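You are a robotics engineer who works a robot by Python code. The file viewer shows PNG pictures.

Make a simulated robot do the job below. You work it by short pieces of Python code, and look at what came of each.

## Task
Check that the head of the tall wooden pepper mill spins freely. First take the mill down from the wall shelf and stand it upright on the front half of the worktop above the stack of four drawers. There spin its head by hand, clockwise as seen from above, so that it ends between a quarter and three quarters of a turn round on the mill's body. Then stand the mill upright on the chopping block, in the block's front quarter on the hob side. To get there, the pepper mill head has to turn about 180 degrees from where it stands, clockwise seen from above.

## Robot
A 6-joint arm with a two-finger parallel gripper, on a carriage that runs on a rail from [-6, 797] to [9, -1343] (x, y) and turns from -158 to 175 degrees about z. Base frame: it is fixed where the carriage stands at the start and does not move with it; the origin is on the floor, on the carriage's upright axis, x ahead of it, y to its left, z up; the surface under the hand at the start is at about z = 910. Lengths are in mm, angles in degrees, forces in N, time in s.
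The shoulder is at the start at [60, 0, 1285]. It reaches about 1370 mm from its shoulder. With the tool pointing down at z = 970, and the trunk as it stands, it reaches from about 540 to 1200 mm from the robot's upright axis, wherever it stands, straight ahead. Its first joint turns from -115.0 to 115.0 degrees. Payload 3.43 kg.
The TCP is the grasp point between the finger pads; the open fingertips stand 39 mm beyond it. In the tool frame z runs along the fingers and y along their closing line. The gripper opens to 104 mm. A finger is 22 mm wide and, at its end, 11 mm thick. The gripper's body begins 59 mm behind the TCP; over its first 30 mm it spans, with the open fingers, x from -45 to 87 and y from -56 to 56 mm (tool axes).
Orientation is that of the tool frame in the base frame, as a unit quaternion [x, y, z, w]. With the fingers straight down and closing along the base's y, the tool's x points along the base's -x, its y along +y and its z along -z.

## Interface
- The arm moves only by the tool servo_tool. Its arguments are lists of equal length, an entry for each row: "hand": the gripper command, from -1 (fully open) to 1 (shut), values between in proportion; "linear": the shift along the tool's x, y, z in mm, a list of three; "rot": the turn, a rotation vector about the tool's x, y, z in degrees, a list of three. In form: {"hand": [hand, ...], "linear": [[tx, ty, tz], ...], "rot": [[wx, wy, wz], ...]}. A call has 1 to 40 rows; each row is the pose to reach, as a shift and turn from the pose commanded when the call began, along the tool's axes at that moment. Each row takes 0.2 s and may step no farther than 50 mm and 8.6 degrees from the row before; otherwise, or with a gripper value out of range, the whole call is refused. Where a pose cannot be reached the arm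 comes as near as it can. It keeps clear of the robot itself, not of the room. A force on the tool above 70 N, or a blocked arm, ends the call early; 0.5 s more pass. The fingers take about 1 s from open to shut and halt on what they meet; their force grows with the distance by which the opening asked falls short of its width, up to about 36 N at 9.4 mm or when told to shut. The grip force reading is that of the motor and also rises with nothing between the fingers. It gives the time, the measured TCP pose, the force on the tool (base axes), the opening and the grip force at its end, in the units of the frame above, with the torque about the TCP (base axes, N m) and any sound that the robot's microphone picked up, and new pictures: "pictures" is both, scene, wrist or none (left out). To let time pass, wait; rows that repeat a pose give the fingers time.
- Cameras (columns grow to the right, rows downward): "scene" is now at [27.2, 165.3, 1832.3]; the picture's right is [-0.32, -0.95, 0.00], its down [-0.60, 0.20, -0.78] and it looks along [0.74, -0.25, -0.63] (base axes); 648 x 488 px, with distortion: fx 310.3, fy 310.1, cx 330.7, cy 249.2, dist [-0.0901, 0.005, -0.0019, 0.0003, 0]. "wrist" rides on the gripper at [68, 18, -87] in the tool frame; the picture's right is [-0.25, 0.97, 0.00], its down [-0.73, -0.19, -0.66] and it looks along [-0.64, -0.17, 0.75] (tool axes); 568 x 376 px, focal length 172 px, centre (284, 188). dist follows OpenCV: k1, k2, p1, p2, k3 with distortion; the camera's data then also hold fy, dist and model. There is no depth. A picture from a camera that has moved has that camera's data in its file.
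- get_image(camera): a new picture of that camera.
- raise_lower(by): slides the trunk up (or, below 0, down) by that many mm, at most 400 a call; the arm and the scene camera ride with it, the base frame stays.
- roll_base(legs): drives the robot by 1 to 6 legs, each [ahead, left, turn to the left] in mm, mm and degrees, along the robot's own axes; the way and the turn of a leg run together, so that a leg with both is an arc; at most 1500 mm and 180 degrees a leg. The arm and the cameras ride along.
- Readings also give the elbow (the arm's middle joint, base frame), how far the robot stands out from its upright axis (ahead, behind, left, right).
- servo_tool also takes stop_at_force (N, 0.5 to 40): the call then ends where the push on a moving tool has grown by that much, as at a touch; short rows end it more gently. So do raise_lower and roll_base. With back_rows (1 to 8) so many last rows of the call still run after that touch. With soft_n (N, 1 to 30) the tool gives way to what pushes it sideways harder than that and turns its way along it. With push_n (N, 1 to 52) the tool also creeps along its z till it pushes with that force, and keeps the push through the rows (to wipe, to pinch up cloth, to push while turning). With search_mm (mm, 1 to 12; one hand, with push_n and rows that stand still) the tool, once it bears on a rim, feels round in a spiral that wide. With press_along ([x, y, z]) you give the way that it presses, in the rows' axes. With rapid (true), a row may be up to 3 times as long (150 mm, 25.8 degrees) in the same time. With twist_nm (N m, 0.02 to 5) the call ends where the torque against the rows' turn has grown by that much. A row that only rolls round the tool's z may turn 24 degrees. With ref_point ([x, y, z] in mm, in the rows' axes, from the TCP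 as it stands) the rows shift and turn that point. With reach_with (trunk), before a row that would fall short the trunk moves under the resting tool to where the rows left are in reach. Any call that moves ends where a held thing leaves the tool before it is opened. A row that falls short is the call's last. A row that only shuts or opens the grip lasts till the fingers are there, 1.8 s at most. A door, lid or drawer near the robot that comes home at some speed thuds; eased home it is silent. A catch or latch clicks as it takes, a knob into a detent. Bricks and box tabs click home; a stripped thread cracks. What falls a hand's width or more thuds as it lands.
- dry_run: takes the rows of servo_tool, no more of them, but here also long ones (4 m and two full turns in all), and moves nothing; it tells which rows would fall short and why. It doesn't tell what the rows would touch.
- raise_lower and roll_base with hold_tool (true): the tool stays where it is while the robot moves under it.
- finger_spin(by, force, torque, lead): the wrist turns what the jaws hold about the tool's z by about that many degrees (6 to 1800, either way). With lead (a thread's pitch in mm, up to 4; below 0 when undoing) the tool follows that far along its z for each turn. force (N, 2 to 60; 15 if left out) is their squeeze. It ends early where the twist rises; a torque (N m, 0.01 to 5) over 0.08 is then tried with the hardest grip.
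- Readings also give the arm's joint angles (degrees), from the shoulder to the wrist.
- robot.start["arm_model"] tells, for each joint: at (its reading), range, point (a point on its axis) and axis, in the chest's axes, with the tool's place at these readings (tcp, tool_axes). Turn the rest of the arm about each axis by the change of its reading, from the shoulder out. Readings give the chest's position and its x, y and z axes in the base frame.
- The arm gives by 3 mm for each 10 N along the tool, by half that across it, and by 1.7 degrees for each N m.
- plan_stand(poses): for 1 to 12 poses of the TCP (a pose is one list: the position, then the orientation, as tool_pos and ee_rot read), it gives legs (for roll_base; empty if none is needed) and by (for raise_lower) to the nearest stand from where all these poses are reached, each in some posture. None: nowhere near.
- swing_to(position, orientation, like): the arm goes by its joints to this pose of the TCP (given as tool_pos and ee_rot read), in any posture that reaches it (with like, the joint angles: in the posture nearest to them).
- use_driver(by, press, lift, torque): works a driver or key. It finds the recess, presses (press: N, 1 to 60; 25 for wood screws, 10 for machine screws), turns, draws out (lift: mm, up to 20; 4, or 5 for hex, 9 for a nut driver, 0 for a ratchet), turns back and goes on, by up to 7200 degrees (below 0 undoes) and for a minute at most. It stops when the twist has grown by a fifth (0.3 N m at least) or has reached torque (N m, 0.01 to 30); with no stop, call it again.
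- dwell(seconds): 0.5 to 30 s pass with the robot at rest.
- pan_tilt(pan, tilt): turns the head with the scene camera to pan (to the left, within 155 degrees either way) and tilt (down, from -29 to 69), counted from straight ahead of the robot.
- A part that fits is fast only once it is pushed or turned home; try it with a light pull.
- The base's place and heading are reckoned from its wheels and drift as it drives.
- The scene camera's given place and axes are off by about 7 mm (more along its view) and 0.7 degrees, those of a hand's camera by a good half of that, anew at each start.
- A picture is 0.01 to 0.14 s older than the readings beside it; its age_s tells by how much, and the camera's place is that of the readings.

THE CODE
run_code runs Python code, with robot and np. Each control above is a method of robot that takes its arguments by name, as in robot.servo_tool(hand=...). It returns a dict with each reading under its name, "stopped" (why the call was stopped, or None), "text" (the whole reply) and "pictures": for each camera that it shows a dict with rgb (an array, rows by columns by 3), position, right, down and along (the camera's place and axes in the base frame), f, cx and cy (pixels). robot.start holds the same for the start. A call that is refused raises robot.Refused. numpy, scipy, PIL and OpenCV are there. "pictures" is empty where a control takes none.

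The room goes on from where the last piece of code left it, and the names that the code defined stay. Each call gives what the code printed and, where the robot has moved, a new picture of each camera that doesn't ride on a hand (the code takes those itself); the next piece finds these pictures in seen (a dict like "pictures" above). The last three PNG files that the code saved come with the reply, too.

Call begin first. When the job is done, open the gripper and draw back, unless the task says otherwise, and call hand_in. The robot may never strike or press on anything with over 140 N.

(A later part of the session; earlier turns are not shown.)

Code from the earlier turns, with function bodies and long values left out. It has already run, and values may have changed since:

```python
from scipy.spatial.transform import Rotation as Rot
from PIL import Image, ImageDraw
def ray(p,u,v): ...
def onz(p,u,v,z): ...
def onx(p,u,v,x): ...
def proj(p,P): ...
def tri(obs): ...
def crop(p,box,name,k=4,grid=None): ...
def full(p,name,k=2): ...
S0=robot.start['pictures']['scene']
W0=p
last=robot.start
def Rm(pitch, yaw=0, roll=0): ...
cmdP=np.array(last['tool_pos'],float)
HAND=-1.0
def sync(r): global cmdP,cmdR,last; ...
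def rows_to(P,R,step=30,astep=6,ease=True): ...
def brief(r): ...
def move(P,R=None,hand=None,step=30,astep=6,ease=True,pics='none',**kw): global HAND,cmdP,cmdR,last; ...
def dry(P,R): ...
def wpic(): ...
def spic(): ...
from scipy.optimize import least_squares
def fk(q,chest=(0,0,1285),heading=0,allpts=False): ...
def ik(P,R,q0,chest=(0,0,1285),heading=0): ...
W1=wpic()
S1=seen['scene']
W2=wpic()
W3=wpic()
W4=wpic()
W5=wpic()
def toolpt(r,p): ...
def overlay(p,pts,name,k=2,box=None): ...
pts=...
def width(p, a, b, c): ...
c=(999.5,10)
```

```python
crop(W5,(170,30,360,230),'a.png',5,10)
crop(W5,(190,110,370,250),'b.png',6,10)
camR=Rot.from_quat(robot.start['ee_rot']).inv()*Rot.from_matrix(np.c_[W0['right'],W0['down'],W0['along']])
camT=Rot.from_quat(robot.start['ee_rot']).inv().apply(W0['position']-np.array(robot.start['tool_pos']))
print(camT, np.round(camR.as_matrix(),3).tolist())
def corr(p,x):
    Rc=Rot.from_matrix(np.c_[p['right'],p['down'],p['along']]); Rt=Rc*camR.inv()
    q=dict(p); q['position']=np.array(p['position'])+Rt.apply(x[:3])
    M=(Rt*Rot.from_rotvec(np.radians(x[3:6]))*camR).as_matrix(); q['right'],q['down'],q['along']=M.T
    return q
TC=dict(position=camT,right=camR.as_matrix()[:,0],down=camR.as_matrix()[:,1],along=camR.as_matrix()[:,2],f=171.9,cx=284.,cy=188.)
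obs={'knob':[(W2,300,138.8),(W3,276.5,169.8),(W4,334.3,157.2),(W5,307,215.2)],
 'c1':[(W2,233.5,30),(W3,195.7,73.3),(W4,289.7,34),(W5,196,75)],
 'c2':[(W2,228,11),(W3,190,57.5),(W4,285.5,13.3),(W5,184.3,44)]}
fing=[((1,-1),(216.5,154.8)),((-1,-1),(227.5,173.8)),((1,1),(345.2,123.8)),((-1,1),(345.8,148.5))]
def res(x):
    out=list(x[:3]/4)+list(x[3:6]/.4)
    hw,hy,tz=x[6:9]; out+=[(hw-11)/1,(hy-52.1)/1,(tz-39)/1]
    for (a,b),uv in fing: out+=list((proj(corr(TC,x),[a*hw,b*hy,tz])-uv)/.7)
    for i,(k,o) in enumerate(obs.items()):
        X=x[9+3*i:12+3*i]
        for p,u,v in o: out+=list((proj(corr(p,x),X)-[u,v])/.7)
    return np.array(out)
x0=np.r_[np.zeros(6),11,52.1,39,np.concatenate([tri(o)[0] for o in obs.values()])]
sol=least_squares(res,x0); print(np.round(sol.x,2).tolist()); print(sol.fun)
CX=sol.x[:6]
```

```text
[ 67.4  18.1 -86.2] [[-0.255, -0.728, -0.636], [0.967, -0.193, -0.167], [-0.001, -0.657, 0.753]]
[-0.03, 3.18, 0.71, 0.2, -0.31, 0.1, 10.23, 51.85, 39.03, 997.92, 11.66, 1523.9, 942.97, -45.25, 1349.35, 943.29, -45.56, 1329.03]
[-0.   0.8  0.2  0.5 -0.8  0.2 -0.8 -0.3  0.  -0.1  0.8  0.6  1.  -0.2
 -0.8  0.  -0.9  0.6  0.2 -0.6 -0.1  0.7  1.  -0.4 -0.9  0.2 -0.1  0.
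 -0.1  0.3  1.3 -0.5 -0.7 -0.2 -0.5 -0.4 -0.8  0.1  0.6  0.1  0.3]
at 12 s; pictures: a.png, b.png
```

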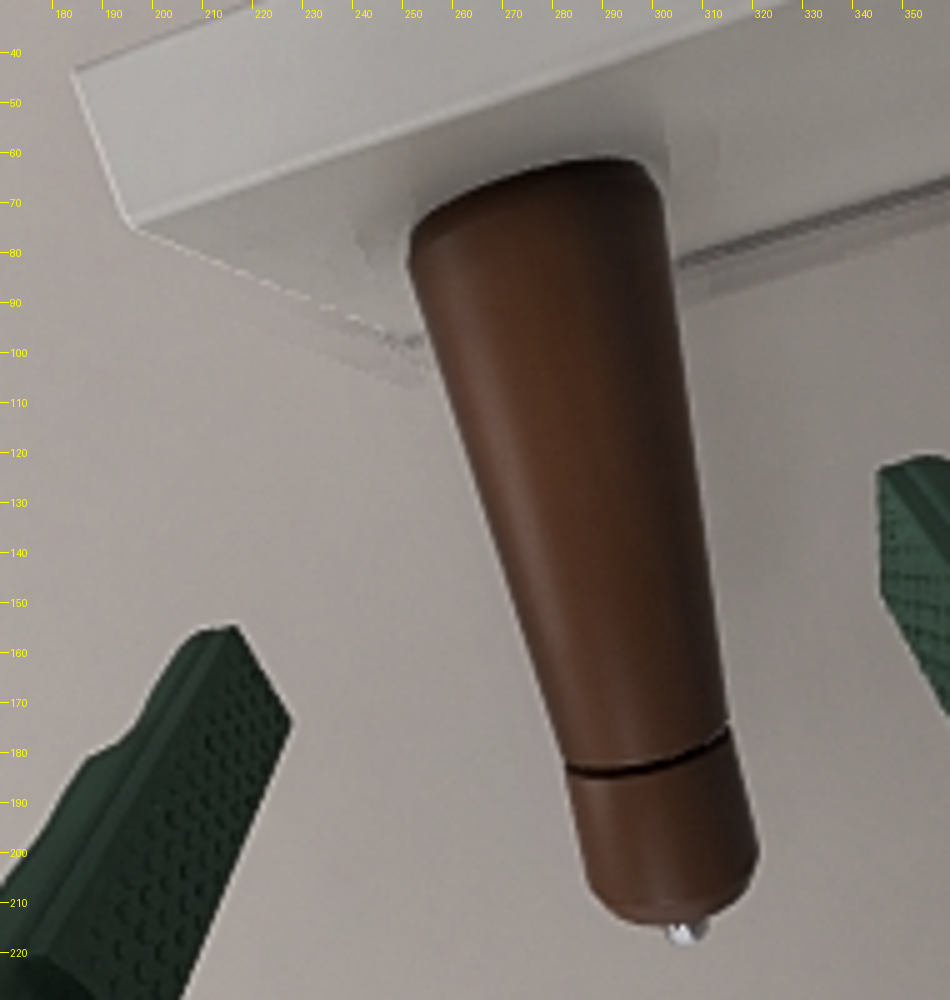

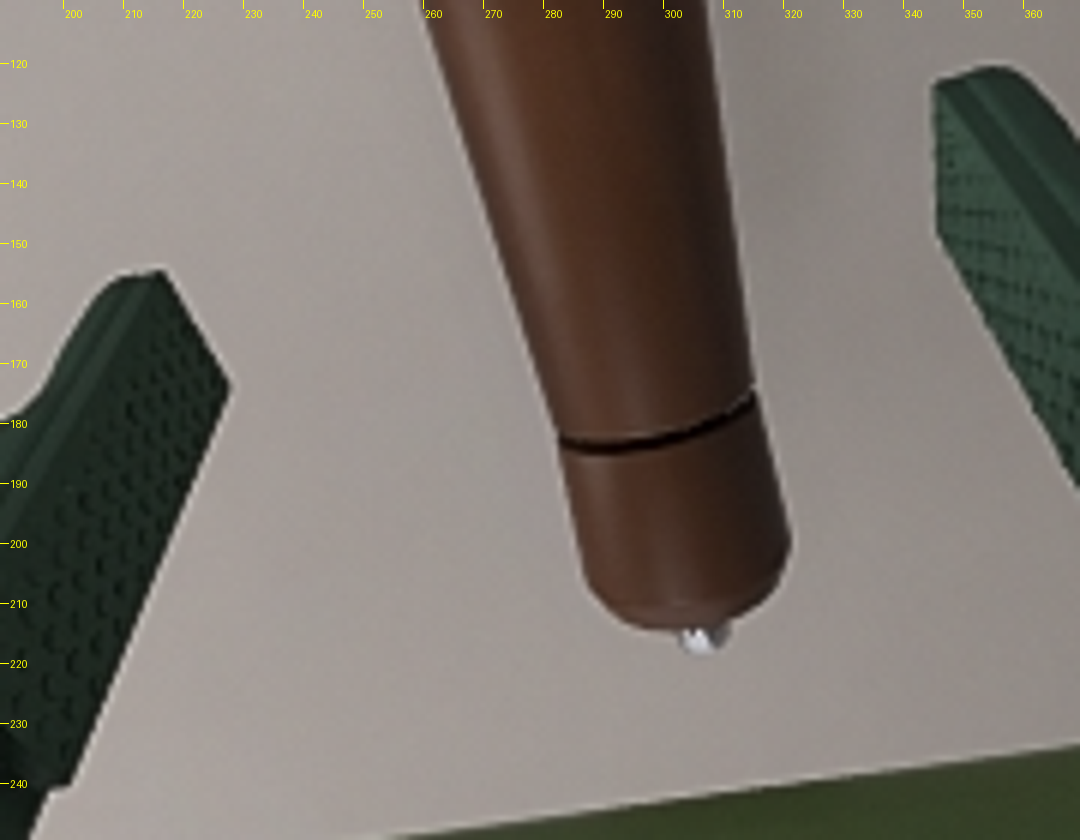

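```python
def wp(): return corr(wpic(),CX)
move([940,12,1441],Rm(20,0))
move([993,12,1440],Rm(20,0),stop_at_force=6)
W6=wp()
pts=[toolpt(last,[a,b,c]) for a in(-10.2,10.2) for b in (-52,52) for c in (39,0)]+[[998,12,z] for z in (1349,1439,1470)]
overlay(W6,pts,'a.png',2)
```

```text
t 13.4 pos [940.7, 10.1, 1440.3] q [0.003, 0.82, -0.001, 0.573] F [0.4, -0.9, 0.9] T [0.04, 0.03, -0.02] w 104.2 gf 0.0 
   j [-0.9, 29.2, 0.0, 115.8, 1.8, -35.0, -1.1] chest [-0.0, -0.2, 1284.1] stopped None
   | joints allow a turn about the tool's z of: [170.0, -170.0]
t 15.9 pos [992.0, 8.5, 1438.8] q [0.003, 0.82, -0.001, 0.573] F [1.1, 0.8, 0.4] T [0.03, 0.02, -0.03] w 104.2 gf 0.1 
   j [-0.8, 32.3, 0.0, 109.1, 1.9, -31.4, -1.2] chest [0.1, -0.3, 1284.1] stopped None
   | joints allow a turn about the tool's z of: [170.0, -170.0]
at 16 s; pictures: scene, a.png
```

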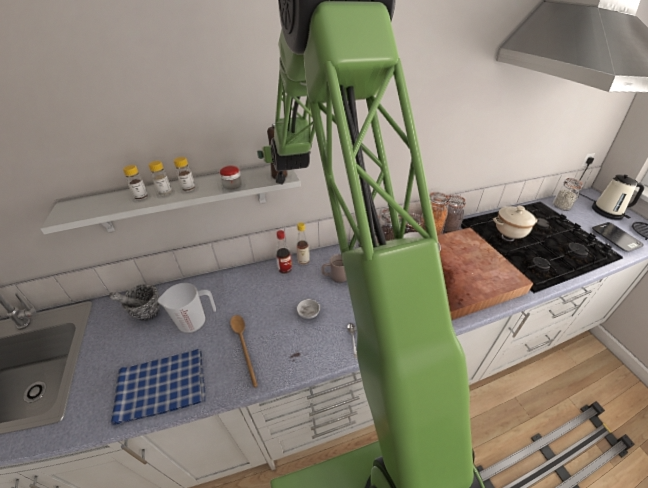

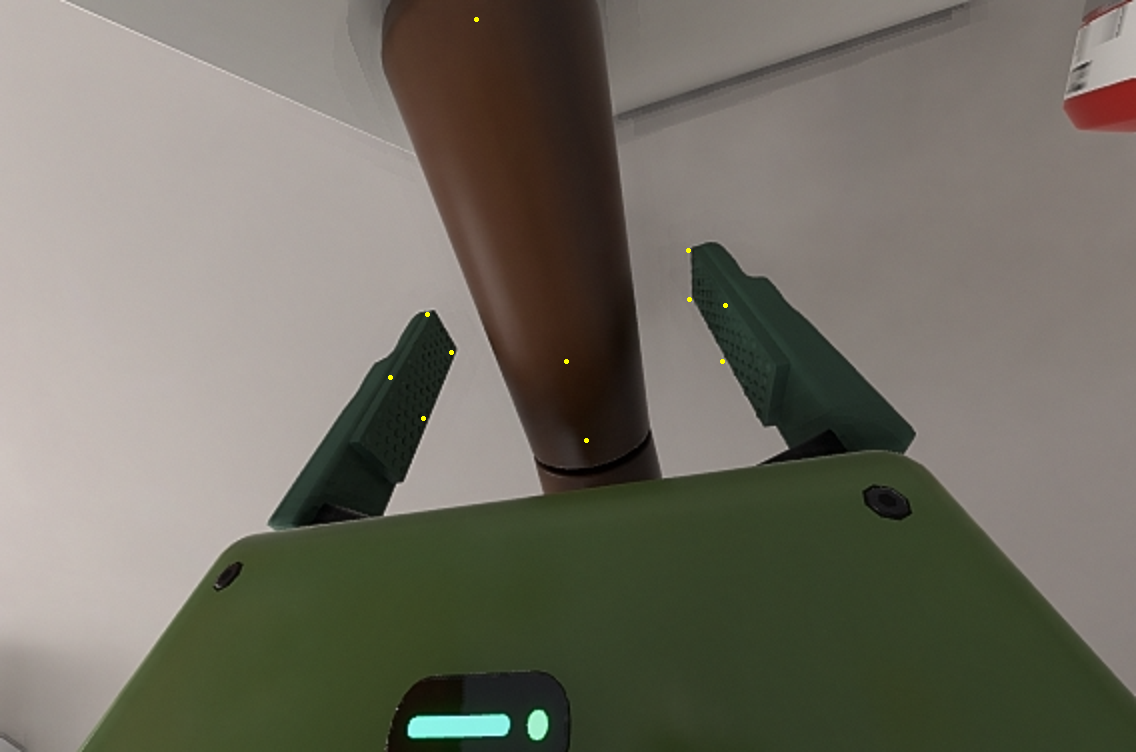

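```python
def edges(p,rows,u0,u1,thr=None):
    # left/right outline of the brown mill in given rows
    im=p['rgb'].astype(float); out=[]
    for v in rows:
        L=im[v,u0:u1,2]  # blue channel: mill dark, wall bright
        c=int(np.argmin(np.convolve(L,np.ones(15)/15,'same')[8:-8]))+8
        g=np.gradient(L)
        a=int(np.argmin(g[:c])); b=c+int(np.argmax(g[c:]))
        def sub(i):
            w=np.abs(g[i-1:i+2]); return u0+i+(w@[-1,0,1])/w.sum()
        out.append((v,sub(a),sub(b)))
    return out
def fitaxis(views,c0,zb,prof=lambda h:27.0-(27.0-21.2)*(h-4)/115,free=True):
    def res(x):
        o=[]
        for p,E in views:
            for v,a,b in E:
                for u in (a,b):
                    O,d=ray(p,u,v); n=np.array([-d[1],d[0]]);n/=np.linalg.norm(n); s=(x[:2]-O[:2])@n
                    t=((x[:2]-O[:2])@d[:2])/(d[:2]@d[:2]); h=O[2]+t*d[2]-zb
                    o.append(abs(s)-prof(h)-x[2]-x[3]*(h-60)/60)
        return np.r_[o,x[2]*(0.01 if free else 10),x[3]*(0.01 if free else 10)]
    s=least_squares(res,np.r_[c0,0,0],loss='soft_l1',f_scale=.3); return s.x,np.std(s.fun)
E6=edges(W6,range(85,215,8),190,340); print(E6[:3],E6[-2:])
E5=edges(corr(W5,CX),range(90,172,8),240,330)
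E4=edges(corr(W4,CX),range(75,118,6),292,345)
E3=edges(corr(W3,CX),range(85,135,6),225,295)
print(fitaxis([(W6,E6),(corr(W5,CX),E5),(corr(W4,CX),E4),(corr(W3,CX),E3)],[998,12],1349))
print(fitaxis([(W6,E6)],[998,12],1349,free=False))
```

```text
[(85, np.float64(211.08333333333334), np.float64(309.0892857142857)), (93, np.float64(214.21428571428572), np.float64(309.9647058823529)), (101, np.float64(217.23030303030302), np.float64(310.95512820512823))] [(205, np.float64(257.85645933014354), np.float64(323.27807486631013)), (213, np.float64(261.06598984771574), np.float64(324.31182795698925))]
(array([1000.6,   12.2,    0.4,    0.1]), np.float64(2.688229963428589))
(array([998. ,  13.9,  -0. ,  -0. ]), np.float64(4.177749927386168))
at 16 s; pictures: none, as the robot has not moved
```

```python
def edges(p,rows,u0,u1):
    im=p['rgb'].astype(float); out=[]
    for v in rows:
        L=im[v,u0:u1,2]
        c=int(np.argmin(np.convolve(L,np.ones(11)/11,'valid')))+5
        g=np.gradient(L)
        # walk out from the dark core to the first strong edge
        a=c
        while a>1 and g[a]>-12: a-=1
        while a>1 and g[a-1]<g[a]: a-=1
        b=c
        while b<len(g)-2 and g[b]<12: b+=1
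        while b<len(g)-2 and g[b+1]>g[b]: b+=1
        def sub(i):
            w=np.abs(g[i-1:i+2]); return round(float(u0+i+(w@[-1,0,1])/w.sum()),2)
        out.append((v,sub(a),sub(b)))
    return out
E6=edges(W6,range(85,205,8),190,340)
E5=edges(corr(W5,CX),range(90,172,8),240,330)
E4=edges(corr(W4,CX),range(75,118,6),292,346)
E3=edges(corr(W3,CX),range(85,135,6),225,295)
for E in (E6,E5,E4,E3): print(E)
print(fitaxis([(W6,E6),(corr(W5,CX),E5),(corr(W4,CX),E4),(corr(W3,CX),E3)],[998,12],1349))
print(fitaxis([(W6,E6)],[998,12],1349,free=False))
```

```text
[(85, 211.08, 309.09), (93, 214.21, 309.96), (101, 217.23, 310.96), (109, 220.4, 311.93), (117, 223.74, 312.91), (125, 226.77, 313.79), (133, 229.83, 314.78), (141, 232.88, 315.78), (149, 236.05, 316.78), (157, 239.14, 317.68), (165, 242.06, 318.64), (173, 245.29, 319.37), (181, 248.4, 320.32), (189, 251.66, 321.28), (197, 254.8, 322.29)]
[(90, 253.19, 304.28), (98, 255.93, 305.34), (106, 258.31, 306.33), (114, 260.8, 307.58), (122, 263.32, 308.35), (130, 265.81, 309.63), (138, 268.39, 310.61), (146, 270.86, 311.62), (154, 273.4, 312.72), (162, 275.99, 313.71), (170, 278.62, 314.72)]
[(75, 305.8, 339.36), (81, 306.91, 339.91), (87, 308.15, 340.28), (93, 309.64, 340.64), (99, 310.8, 341.01), (105, 312.06, 341.38), (111, 313.38, 341.76), (117, 314.72, 342.24)]
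[(85, 237.1, 270.26), (91, 239.21, 271.33), (97, 241.28, 272.36), (103, 243.28, 273.63), (109, 250.03, 274.76), (115, 252.01, 275.99), (121, 253.94, 277.12), (127, 256.0, 278.26), (133, 257.88, 279.35)]
(array([1001.2,   12.4,    0.3,   -0.3]), np.float64(1.6635111303997905))
(array([998.2,  13.9,  -0. ,  -0. ]), np.float64(0.12235788224131725))
at 16 s; pictures: none, as the robot has not moved
```

```python
sync(robot.dwell(seconds=0.5)); print(last['tool_pos'],last['wrist_force'])
move([993,13.7,1440],Rm(20,0))
def grip(h,n=3,**kw):
    global HAND,last
    hs=list(np.linspace(HAND,h,n+1)[1:]); HAND=h
    r=robot.servo_tool(hand=[float(x) for x in hs],linear=[[0,0,0]]*len(hs),rot=[[0,0,0]]*len(hs),**kw); last=r; brief(r); return r
def h_of(w): return 1-2*w/104.2
grip(h_of(56),2)
W7=wp(); E7=edges(W7,range(85,140,8),190,340); print(fitaxis([(W7,E7)],[998,12],1349,free=False)); full(W7,'a.png')
```

```text
[991.7, 8.7, 1439.2] [0.6, -0.1, 0.5]
t 17.0 pos [993.6, 16.4, 1440.5] q [0.002, 0.819, -0.001, 0.573] F [0.2, 0.0, -0.5] T [0.02, -0.01, 0.04] w 104.2 gf 0.2 
   j [-1.3, 32.3, 0.0, 108.9, 2.8, -31.2, -1.8] chest [-0.2, -0.3, 1284.1] stopped None
   | joints allow a turn about the tool's z of: [170.0, -170.0]
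t 17.9 pos [993.6, 16.4, 1440.3] q [0.002, 0.819, -0.001, 0.573] F [1.1, 0.3, 0.2] T [0.02, 0.03, -0.02] w 55.6 gf 0.2 
   j [-1.3, 32.3, 0.0, 109.0, 2.8, -31.2, -1.8] chest [-0.0, -0.2, 1284.1] stopped None
   | mean force: [0.14, 0.07, 0.0]
   | joints allow a turn about the tool's z of: [170.0, -170.0]
(array([998.1,  14.5,  -0. ,  -0. ]), np.float64(0.05616273408007298))
at 18 s; pictures: scene, a.png
```

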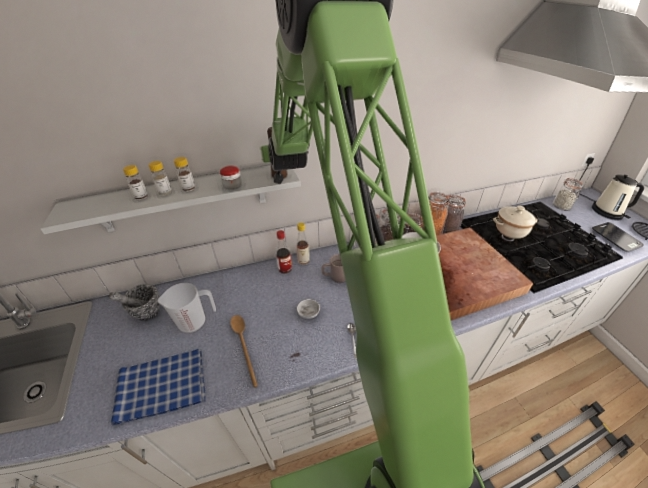

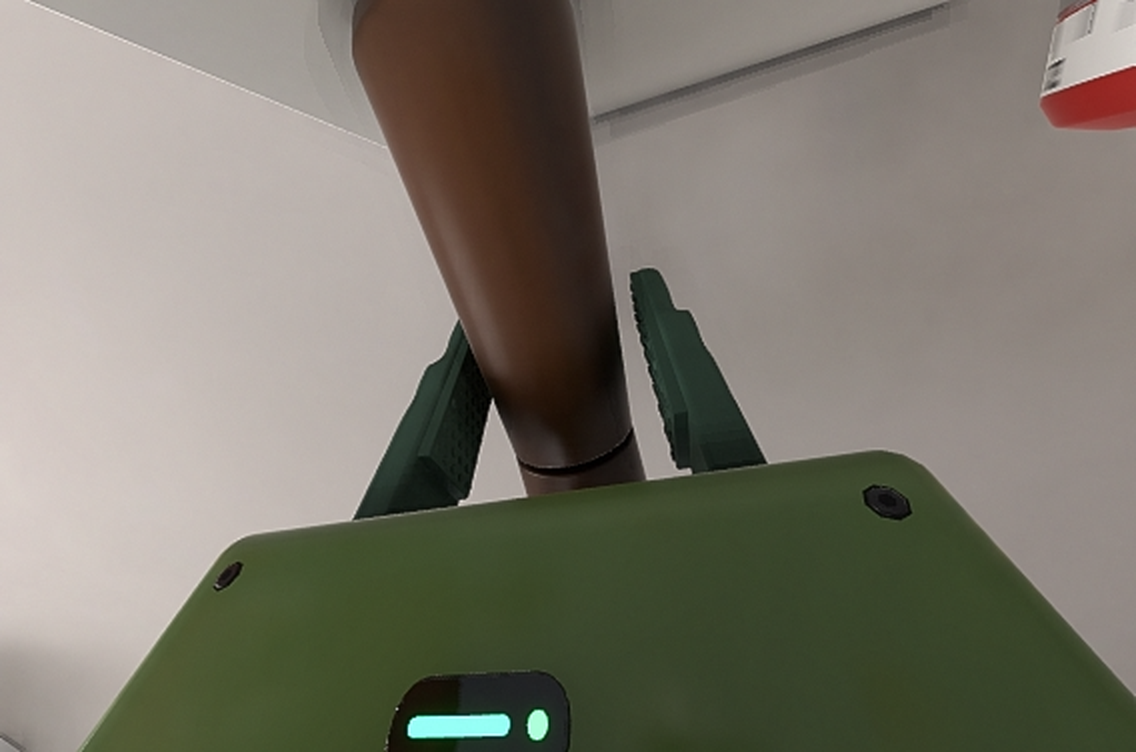

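```python
move(cmdP+[0,-3,0])
grip(h_of(46),3)
grip(h_of(34),4)
r=robot.dwell(seconds=0.6); brief(r)
W8=wp(); full(W8,'a.png')
```

```text
t 18.5 pos [993.9, 13.5, 1441.1] q [0.002, 0.819, -0.001, 0.573] F [0.7, 0.3, -1.1] T [0.02, -0.03, -0.05] w 55.6 gf 0.2 
   j [-1.1, 32.3, 0.0, 108.9, 2.4, -31.2, -1.5] chest [-0.0, -0.3, 1284.1] stopped None
   | joints allow a turn about the tool's z of: [170.0, -170.0]
t 19.4 pos [993.9, 13.5, 1440.8] q [0.002, 0.819, -0.001, 0.573] F [-0.6, -0.5, -0.2] T [-0.01, 0.02, -0.02] w 48.3 gf 8.4 
   j [-1.1, 32.3, 0.0, 108.9, 2.4, -31.3, -1.5] chest [-0.0, -0.2, 1284.1] stopped None
   | mean force: [0.04, 0.0, 0.28]
   | joints allow a turn about the tool's z of: [170.0, -170.0]
t 20.6 pos [993.9, 13.5, 1440.8] q [-0.001, 0.819, 0.001, 0.573] F [0.7, 0.8, -0.8] T [0.02, 0.0, -0.02] w 48.3 gf 34.8 
   j [-0.9, 32.3, 0.0, 108.9, 1.2, -31.3, -0.7] chest [-0.0, -0.1, 1284.1] stopped None
   | mean force: [0.09, 0.21, 0.39]
   | joints allow a turn about the tool's z of: [170.0, -170.0]
t 21.2 pos [993.9, 13.4, 1440.8] q [-0.002, 0.819, 0.002, 0.573] F [0.0, 0.9, 1.1] T [0.01, -0.01, 0.01] w 48.3 gf 34.8 
   j [-0.9, 32.3, 0.0, 108.9, 1.2, -31.3, -0.7] chest [-0.0, -0.1, 1284.1] stopped None
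   | mean force: [0.23, 0.51, 0.33]
at 21 s; pictures: scene, a.png
```

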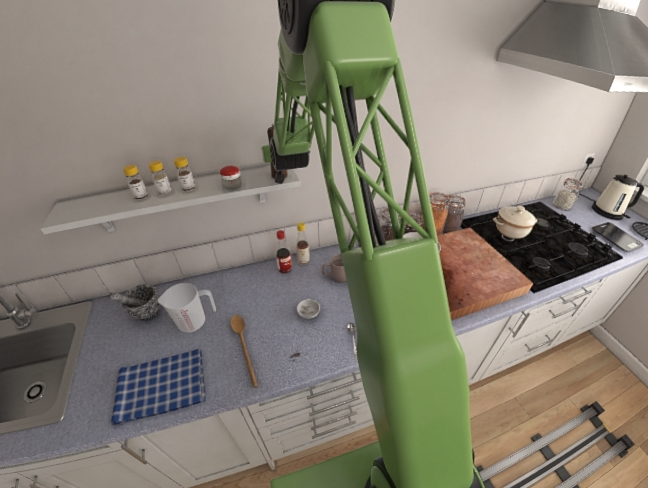

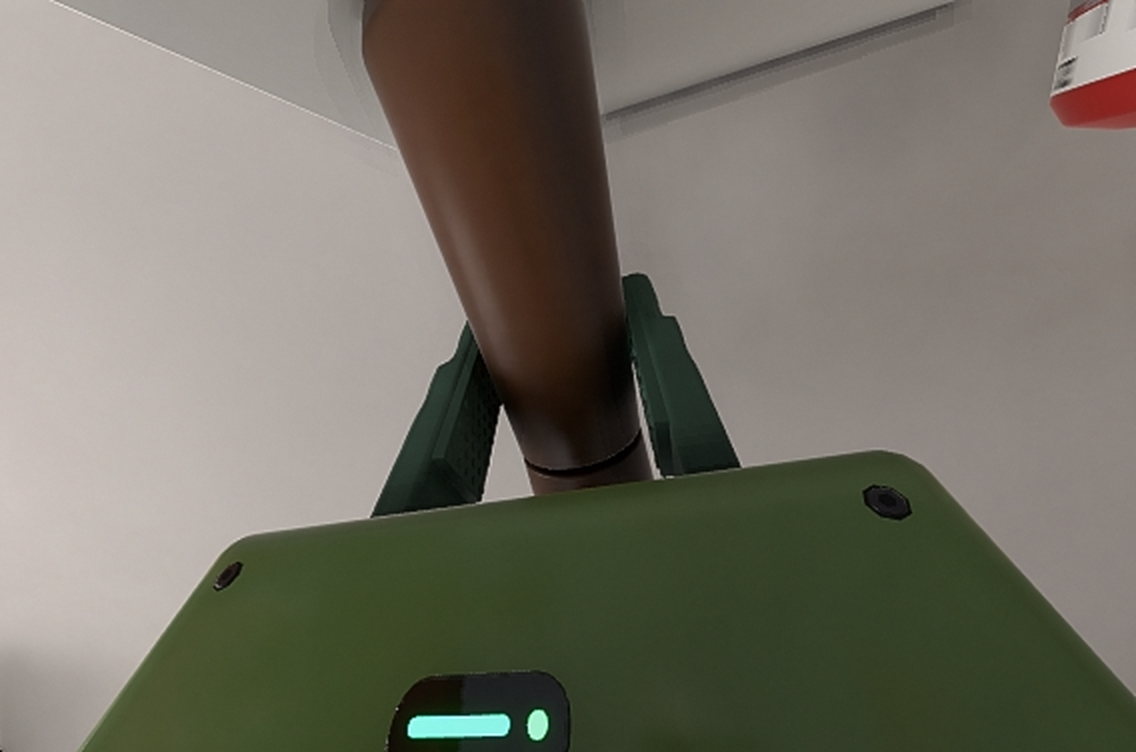

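```python
GP=np.array(last['tool_pos']); GR=Rot.from_quat(last['ee_rot'])
move(cmdP+[0,0,25],step=10)
r=robot.dwell(seconds=2); brief(r)
W9=wp(); full(W9,'a.png')
move([820,0,1470],Rm(20,0),step=25)
W10=wp(); full(W10,'b.png')
```

```text
t 22.5 pos [993.8, 12.8, 1465.1] q [-0.002, 0.819, 0.002, 0.573] F [-0.1, 0.5, -2.2] T [0.0, -0.01, -0.01] w 48.3 gf 35.2 
   j [-0.9, 30.9, 0.0, 107.9, 1.3, -28.7, -0.8] chest [-0.0, -0.1, 1284.1] stopped None
   | joints allow a turn about the tool's z of: [170.0, -170.0]
t 24.5 pos [994.2, 12.4, 1465.5] q [-0.002, 0.819, 0.002, 0.573] F [0.7, -0.2, -2.3] T [-0.01, 0.0, -0.02] w 48.3 gf 35.6 
   j [-0.9, 30.9, 0.0, 107.8, 1.2, -28.7, -0.8] chest [0.1, -0.2, 1284.1] stopped None
   | mean force: [-0.14, -0.1, -1.83]
t 26.9 pos [822.0, 2.7, 1470.4] q [-0.002, 0.819, 0.002, 0.573] F [-0.5, -0.5, -0.5] T [0.01, 0.04, 0.0] w 48.3 gf 35.0 
   j [-0.2, 20.4, 0.0, 128.8, -0.1, -39.2, 0.1] chest [-0.0, -0.1, 1284.1] stopped None
   | joints allow a turn about the tool's z of: [170.0, -170.0]
at 27 s; pictures: scene, a.png, b.png
```

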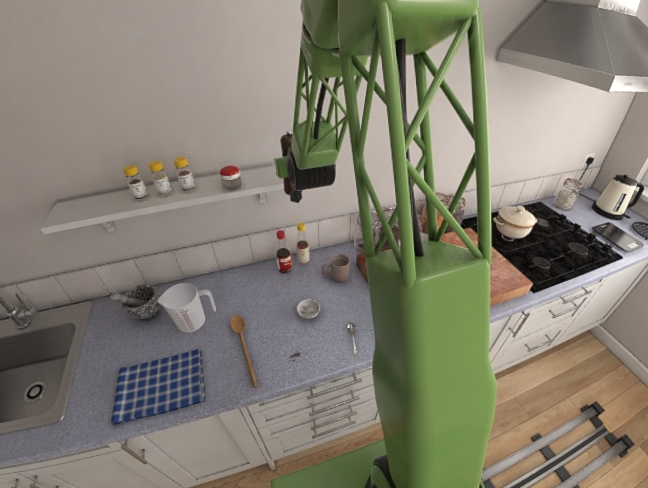

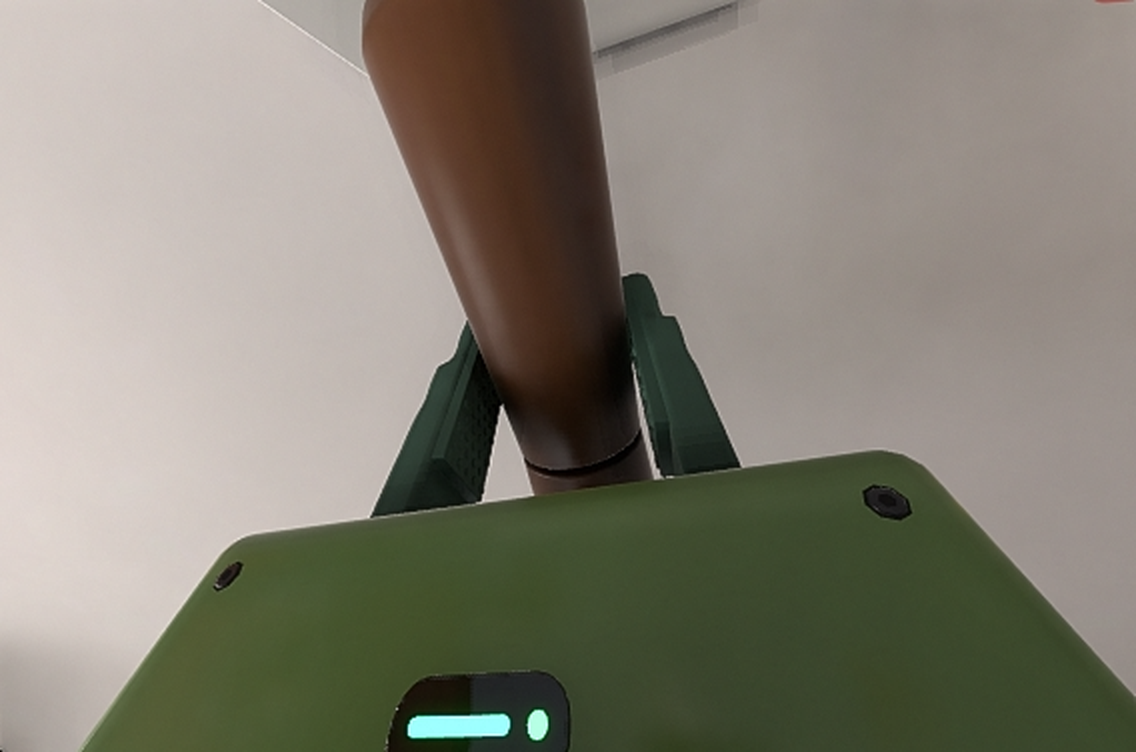

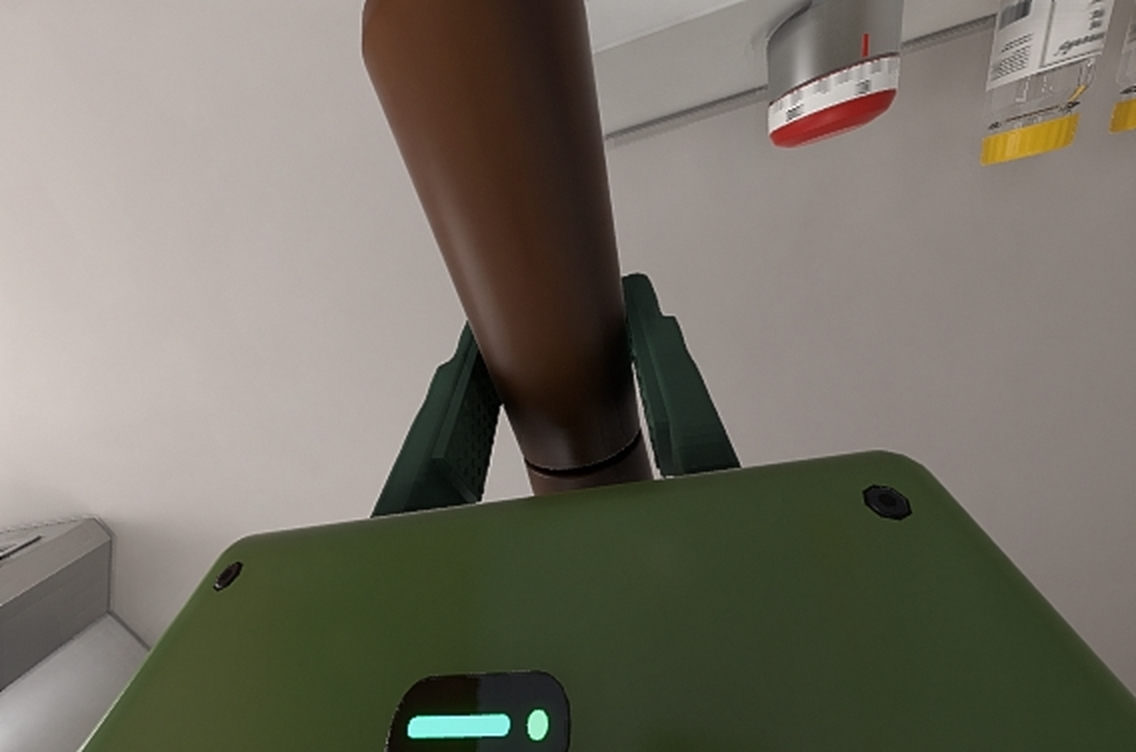

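```python
A=corr(W0,CX);B=corr(W1,CX)
for n,a,b in [('bowl',(312.5,87),(288,79.5)),('stain',(331,31),(302,19.5)),('tsp bowl',(276.5,61),(248.5,51.5)),('tsp end',(274.5,20),(243.7,8)),('wspoon',(376.5,75),(354,66.5)),('block fl',(229.5,45.3),(195,35)),('block fr',(94.5,93),(61,85.5)),('block br',(163,171.5),(140.5,167.5)),('ginger',(207,102),(178.5,94))]:
    print(n,tri([(A,*a),(B,*b)]),onz(A,*a,910),onz(A,*a,960))
for ch in [900,850,800,750,700,650]:
  print(ch,ik(np.array([630,10,1001]),Rm(20),[0,30,0,140,0,-60,0],(0,0,ch))[0],ik(np.array([540,10,1021]),Rm(20),[0,30,0,140,0,-60,0],(0,0,ch))[0], ik(np.array([630,10,1090]),Rm(90),[0,30,0,120,0,30,0],(0,0,ch))[0])
crop(S1,(180,270,440,488),'a.png',4,20)
```

```text
bowl (array([740.7,   2.6, 934.1]), [0.1, 0.1]) [746.2   4.8 910. ] [734.9   0.3 960. ]
stain (array([586.5,  88. , 946.2]), [0.3, 0.3]) [588.  95. 910.] [586.2  85.1 960. ]
tsp bowl (array([ 619. , -116.3,  935.5]), [0.6, 0.6]) [ 621.4 -118.1  910. ] [ 617.6 -115.2  960. ]
tsp end (array([509. , -92. , 911.1]), [0.5, 0.5]) [509.4 -92.3 910. ] [512.4 -91.  960. ]
wspoon (array([768. , 262.7, 915. ]), [1.0, 1.0]) [770.1 264.2 910. ] [757.4 244.1 960. ]
block fl (array([ 535.6, -250.2, 1010.7]), [1.2, 1.2]) [ 531.3 -274.2  910. ] [ 532.9 -262.   960. ]
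block fr (array([ 531.5, -820.5, 1003.8]), [0.9, 0.9]) [ 527.3 -914.9  910. ] [ 529.2 -864.2  960. ]
block br (array([ 916.6, -833.1,  997.5]), [0.5, 0.5]) [ 959.2 -923.2  910. ] [ 935.2 -872.   960. ]
ginger (array([ 670.9, -422.5,  991.3]), [1.4, 1.4]) [ 684.3 -461.5  910. ] [ 676.8 -438.   960. ]
900 [ -1.6  20.6   0.  154.9   1.6 -65.5  -0.1] [ -2.1  15.2   0.  164.    2.1 -69.2  -0. ] [ -1.   12.    0.  118.1  -0.   49.9   1. ]
850 [ -1.6  13.8   0.  151.9   1.8 -55.7  -0.5] [ -2.1   6.5   0.  159.8   2.3 -56.3  -0.6] [ -1.    9.7   0.  114.1  -0.   56.1   1. ]
800 [ -1.6   7.9   0.  148.4   2.  -46.3  -0.9] [ -2.1  -0.6   0.  155.2   2.7 -44.7  -1.2] [ -1.    7.9   0.  109.7  -0.   62.3   1. ]
750 [ -1.6   2.9   0.  144.4   2.4 -37.4  -1.4] [ -2.1  -6.1   0.  150.4   3.4 -34.3  -2.1] [ -1.    6.6   0.  104.9  -0.   68.5   1. ]
700 [ -1.6  -1.2   0.  140.2   3.  -29.   -2.1] [ -2.1 -10.5   0.  145.5   4.6 -25.1  -3.4] [-1.   5.7  0.  99.7 -0.  74.6  1. ]
650 [ -1.6  -4.6   0.  135.6   4.1 -21.1  -3.3] [ -2.1 -13.7   0.  140.3   6.8 -16.7  -5.8] [-1.   5.2  0.  94.1 -0.  80.7  1. ]
at 27 s; pictures: a.png
```

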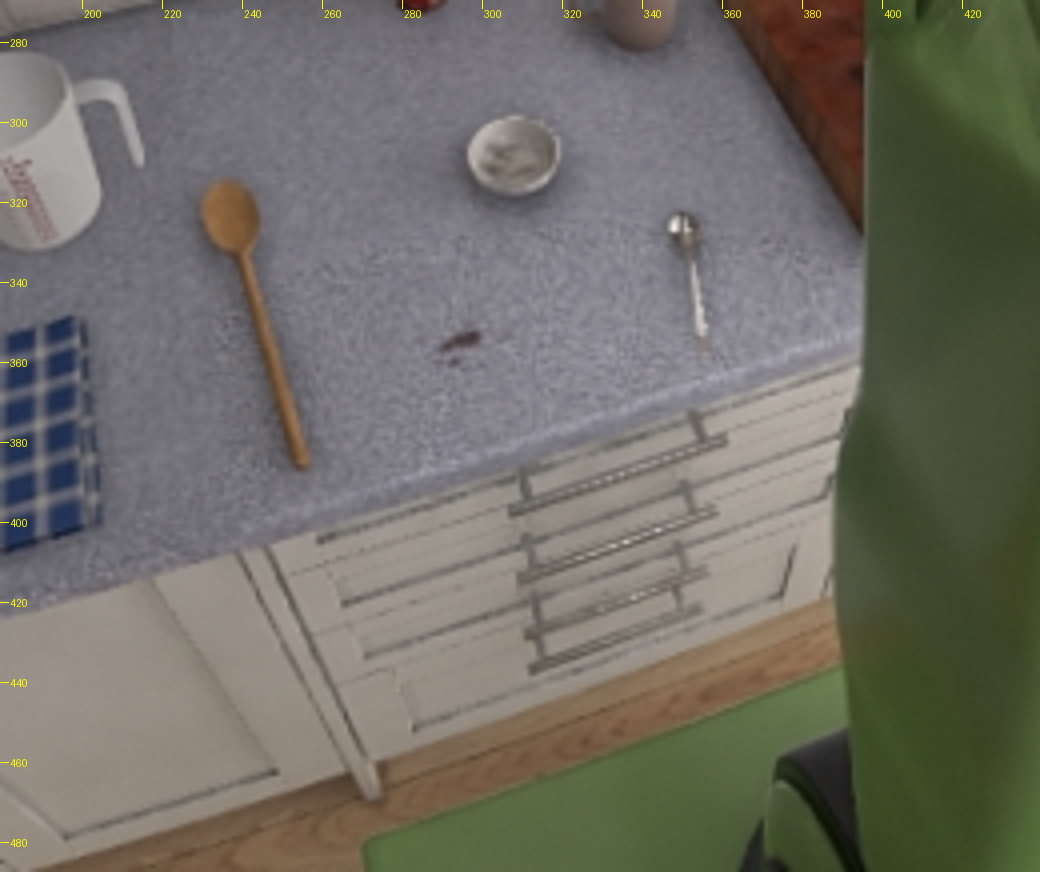

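```python
dry([605,10,1665],Rm(20))
move([605,10,1665],Rm(20),step=25)
r=robot.pan_tilt(pan=-30,tilt=69); full(r['pictures']['scene'],'a.png'); print(r['text'])
r=robot.pan_tilt(pan=-15,tilt=45)
```

```text
every row is in reach
t 30.8 pos [604.8, 12.8, 1665.1] q [-0.001, 0.819, 0.001, 0.573] F [-0.3, -0.1, -1.9] T [0.02, -0.01, 0.02] w 48.3 gf 35.0 
   j [-2.0, -8.3, 0.0, 134.6, 5.7, -16.5, -4.8] chest [-0.0, -0.2, 1284.1] stopped None
   | joints allow a turn about the tool's z of: [180.0, -170.0]
time_s: 32.2
tool_pos: [605.1, 12.8, 1664.9]
ee_rot: [-0.002, 0.819, 0.002, 0.573]
wrist_force: [0.1, 0.4, -1.3]
ft_torque: [0.03, 0.01, 0.05]
grip_width: 48.3
grasp_force: 34.6
joint angles: [-2.0, -8.2, 0.0, 134.6, 5.6, -16.5, -4.8]
elbow: [5.4, -1.9, 1975.6]
trunk travel left (down, up): [-900.0, 90.0]
robot x, y, heading: [-0.2, 2.4, -0.0]
stands out: [638.0, 247.0, 1028.0, 1574.0]
chest position: [0.1, -0.2, 1284.1]
chest axes: [[1.0, 0.0, 0.0], [0.0, 1.0, 0.0], [0.0, 0.0, 1.0]]
head pan, tilt: [-30.0, 68.7]
at 33 s; pictures: scene, a.png
```

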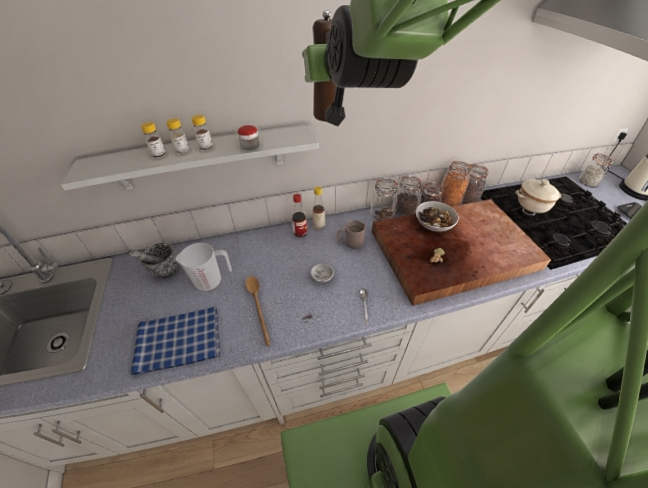

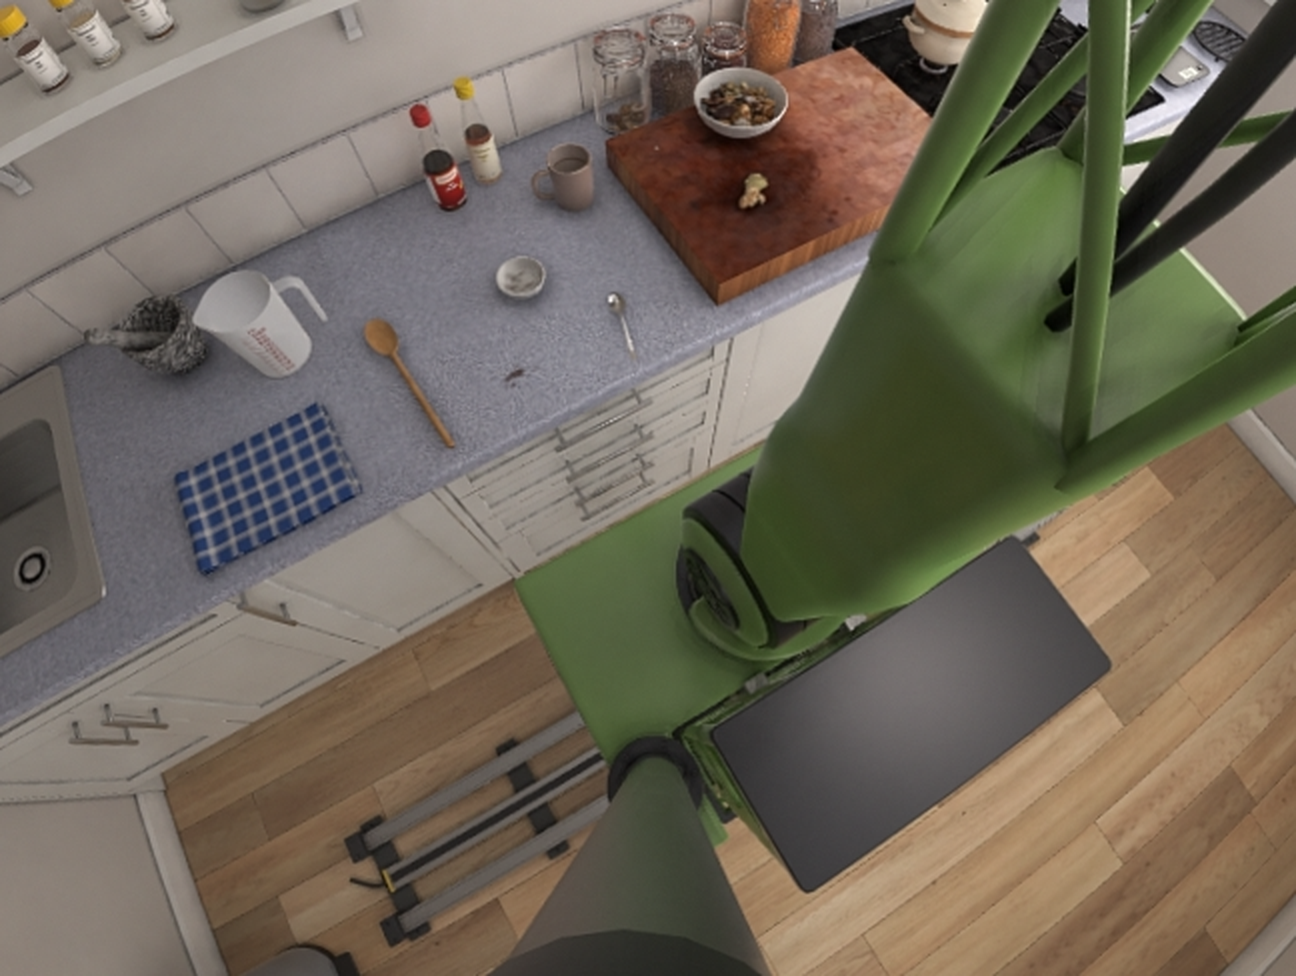

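```python
S2=seen['scene']
r=robot.raise_lower(by=-400); brief(r)
S3=spic()
r=robot.raise_lower(by=-180,stop_at_force=8); brief(r); sync(r)
r=robot.pan_tilt(pan=-15,tilt=25); S4=r['pictures']['scene']; full(S4,'a.png')
W11=wp(); full(W11,'b.png')
```

```text
t 38.9 pos [606.5, 13.9, 1266.0] q [-0.001, 0.819, 0.001, 0.573] F [0.6, -0.8, -2.3] T [-0.02, -0.03, 0.01] w 48.3 gf 35.3 
   j [-2.0, -8.2, 0.0, 134.6, 5.8, -16.4, -4.9] chest [0.0, -0.3, 885.8] stopped None
t 48.0 pos [606.8, 12.0, 1127.6] q [-0.002, 0.819, 0.002, 0.573] F [0.0, 0.4, -2.1] T [0.01, 0.0, -0.04] w 48.3 gf 35.1 
   j [-2.0, -8.2, 0.0, 134.7, 5.7, -16.6, -4.8] chest [-0.2, -0.9, 746.7] stopped None
   | out of reach, approached as far as the arm can: row 1 (row 1: the arm would meet the robot's body; short by 42.0 mm and 0.0 degrees)
at 49 s; pictures: scene, a.png, b.png
```

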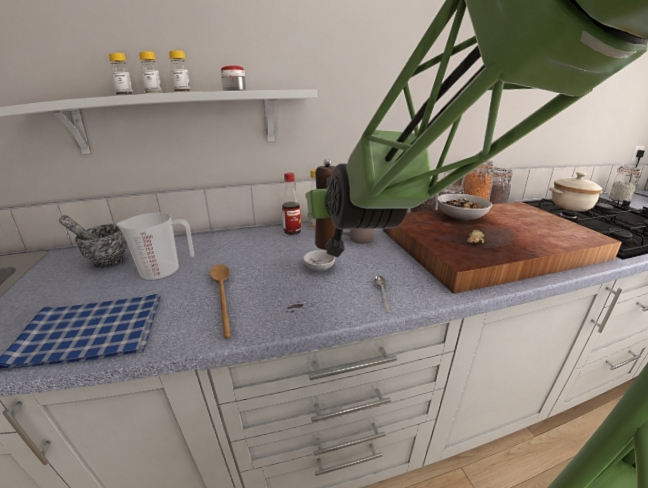

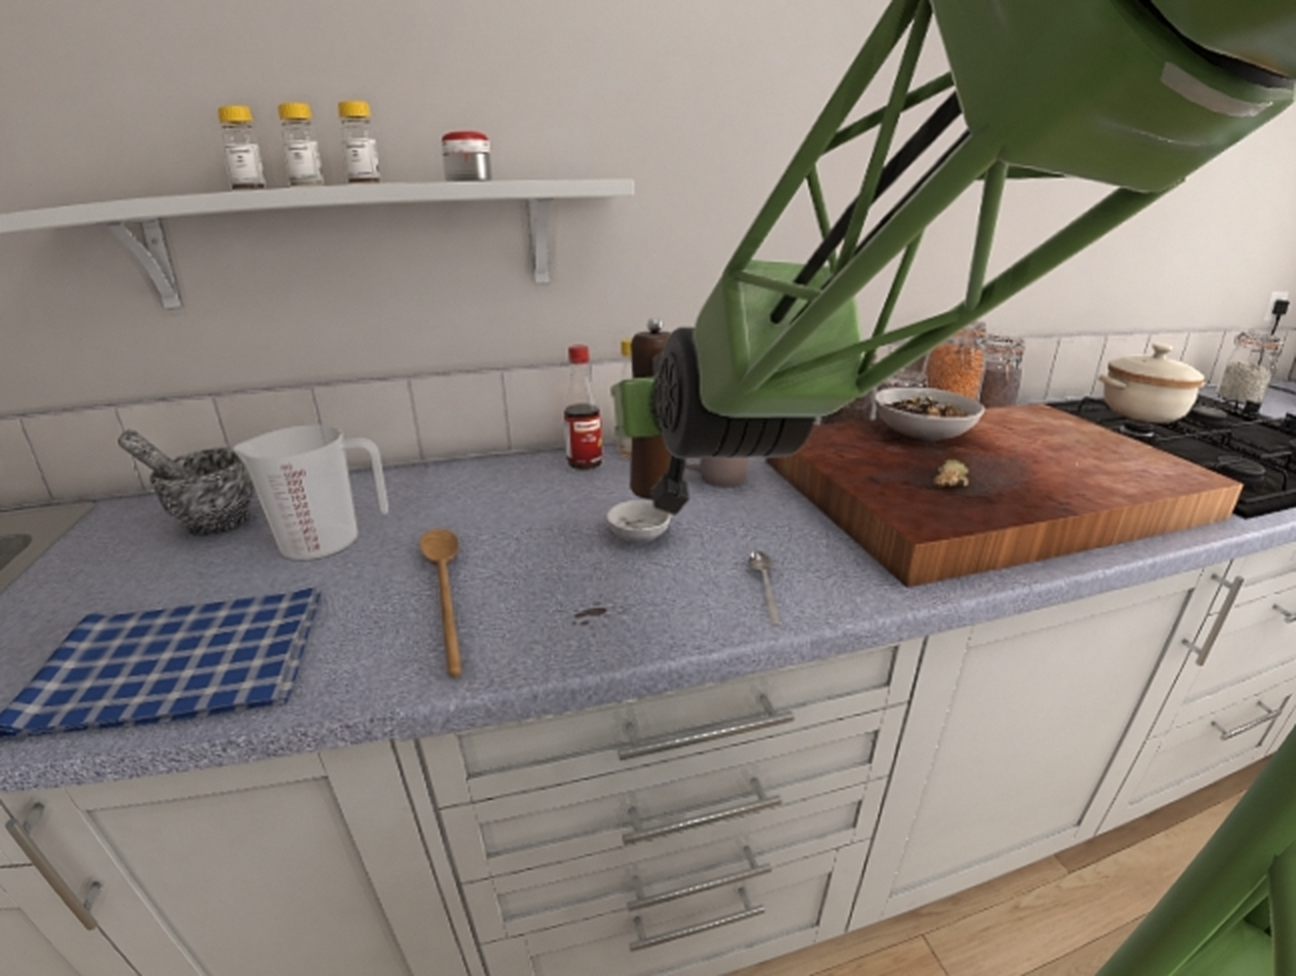

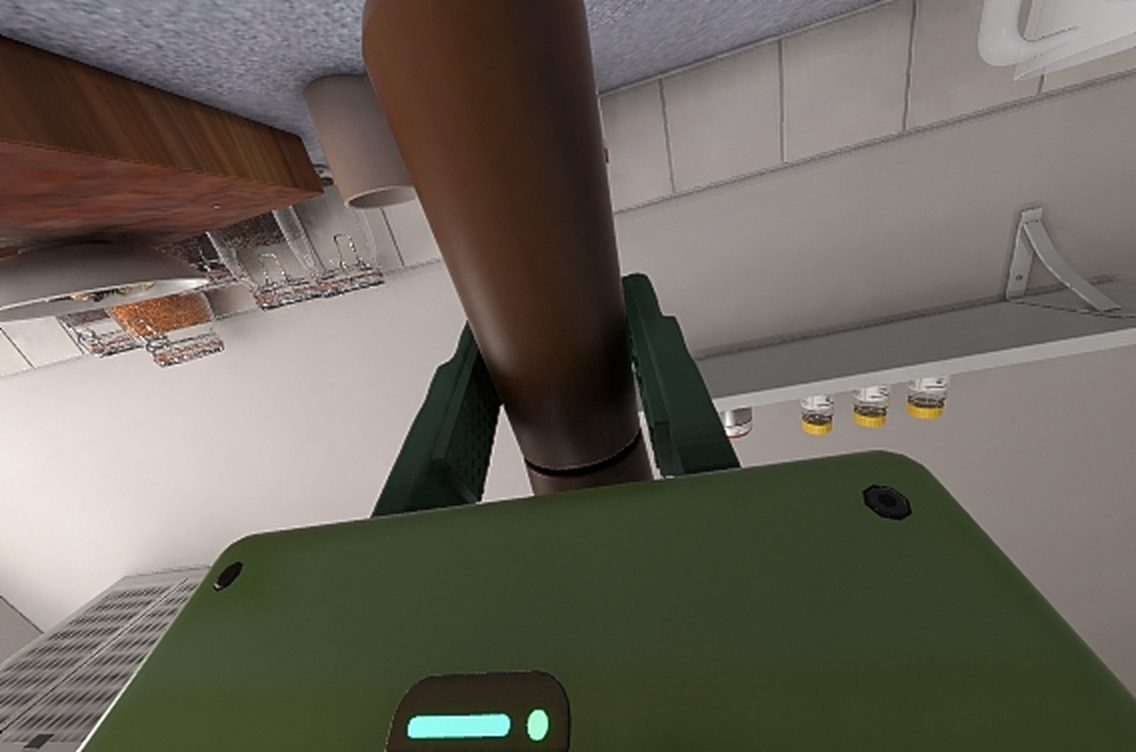

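```python
print('mill base centre proj',proj(S4,[611,12,1127.6-91.5]),'cam',proj(S4,toolpt(last,[68,18,-87])),toolpt(last,[68,18,-87]))
for x in (480,490,500): print(onx(S4,334,256.5,x))
crop(S4,(290,150,380,280),'a.png',8,10)
print(ik(np.array([620,10,998]),Rm(20),last['joint angles'],last['chest position']))
dry([620,10,995],Rm(20))
print('blk fl top',tri([(A,229.5,45.3),(B,195,35),(S4,454.5,272)]),'fl bottom',onz(S4,454.5,293,910), 'bl',tri([(A,264,146.5),(B,244,140.5),(W11,161.5,96)]))
print('drawers',onx(S4,209,370,500),onx(S4,462,318,500))
```

```text
mill base centre proj [331.8 250.9] cam [338.7 248.2] [ 501.7   29.4 1093.6]
[ 480.    43.9 1089.8]
[ 490.    41.1 1084.6]
[ 500.    38.2 1079.5]
(array([ -1.7,   2.2,   0. , 145.3,   2.7, -37.5,  -1.5]), 9.37728116925035e-10)
every row is in reach
blk fl top (array([ 535.3, -255.1,  986.9]), [1.5, 4.5, 5.3]) fl bottom [ 560.4 -282.   910. ] bl (array([ 928.2, -266.6,  966.6]), [5.3, 5.2, 0.9])
drawers [500.  282.5 870.4] [ 500.  -266.   882.7]
at 49 s; pictures: scene, a.png
```

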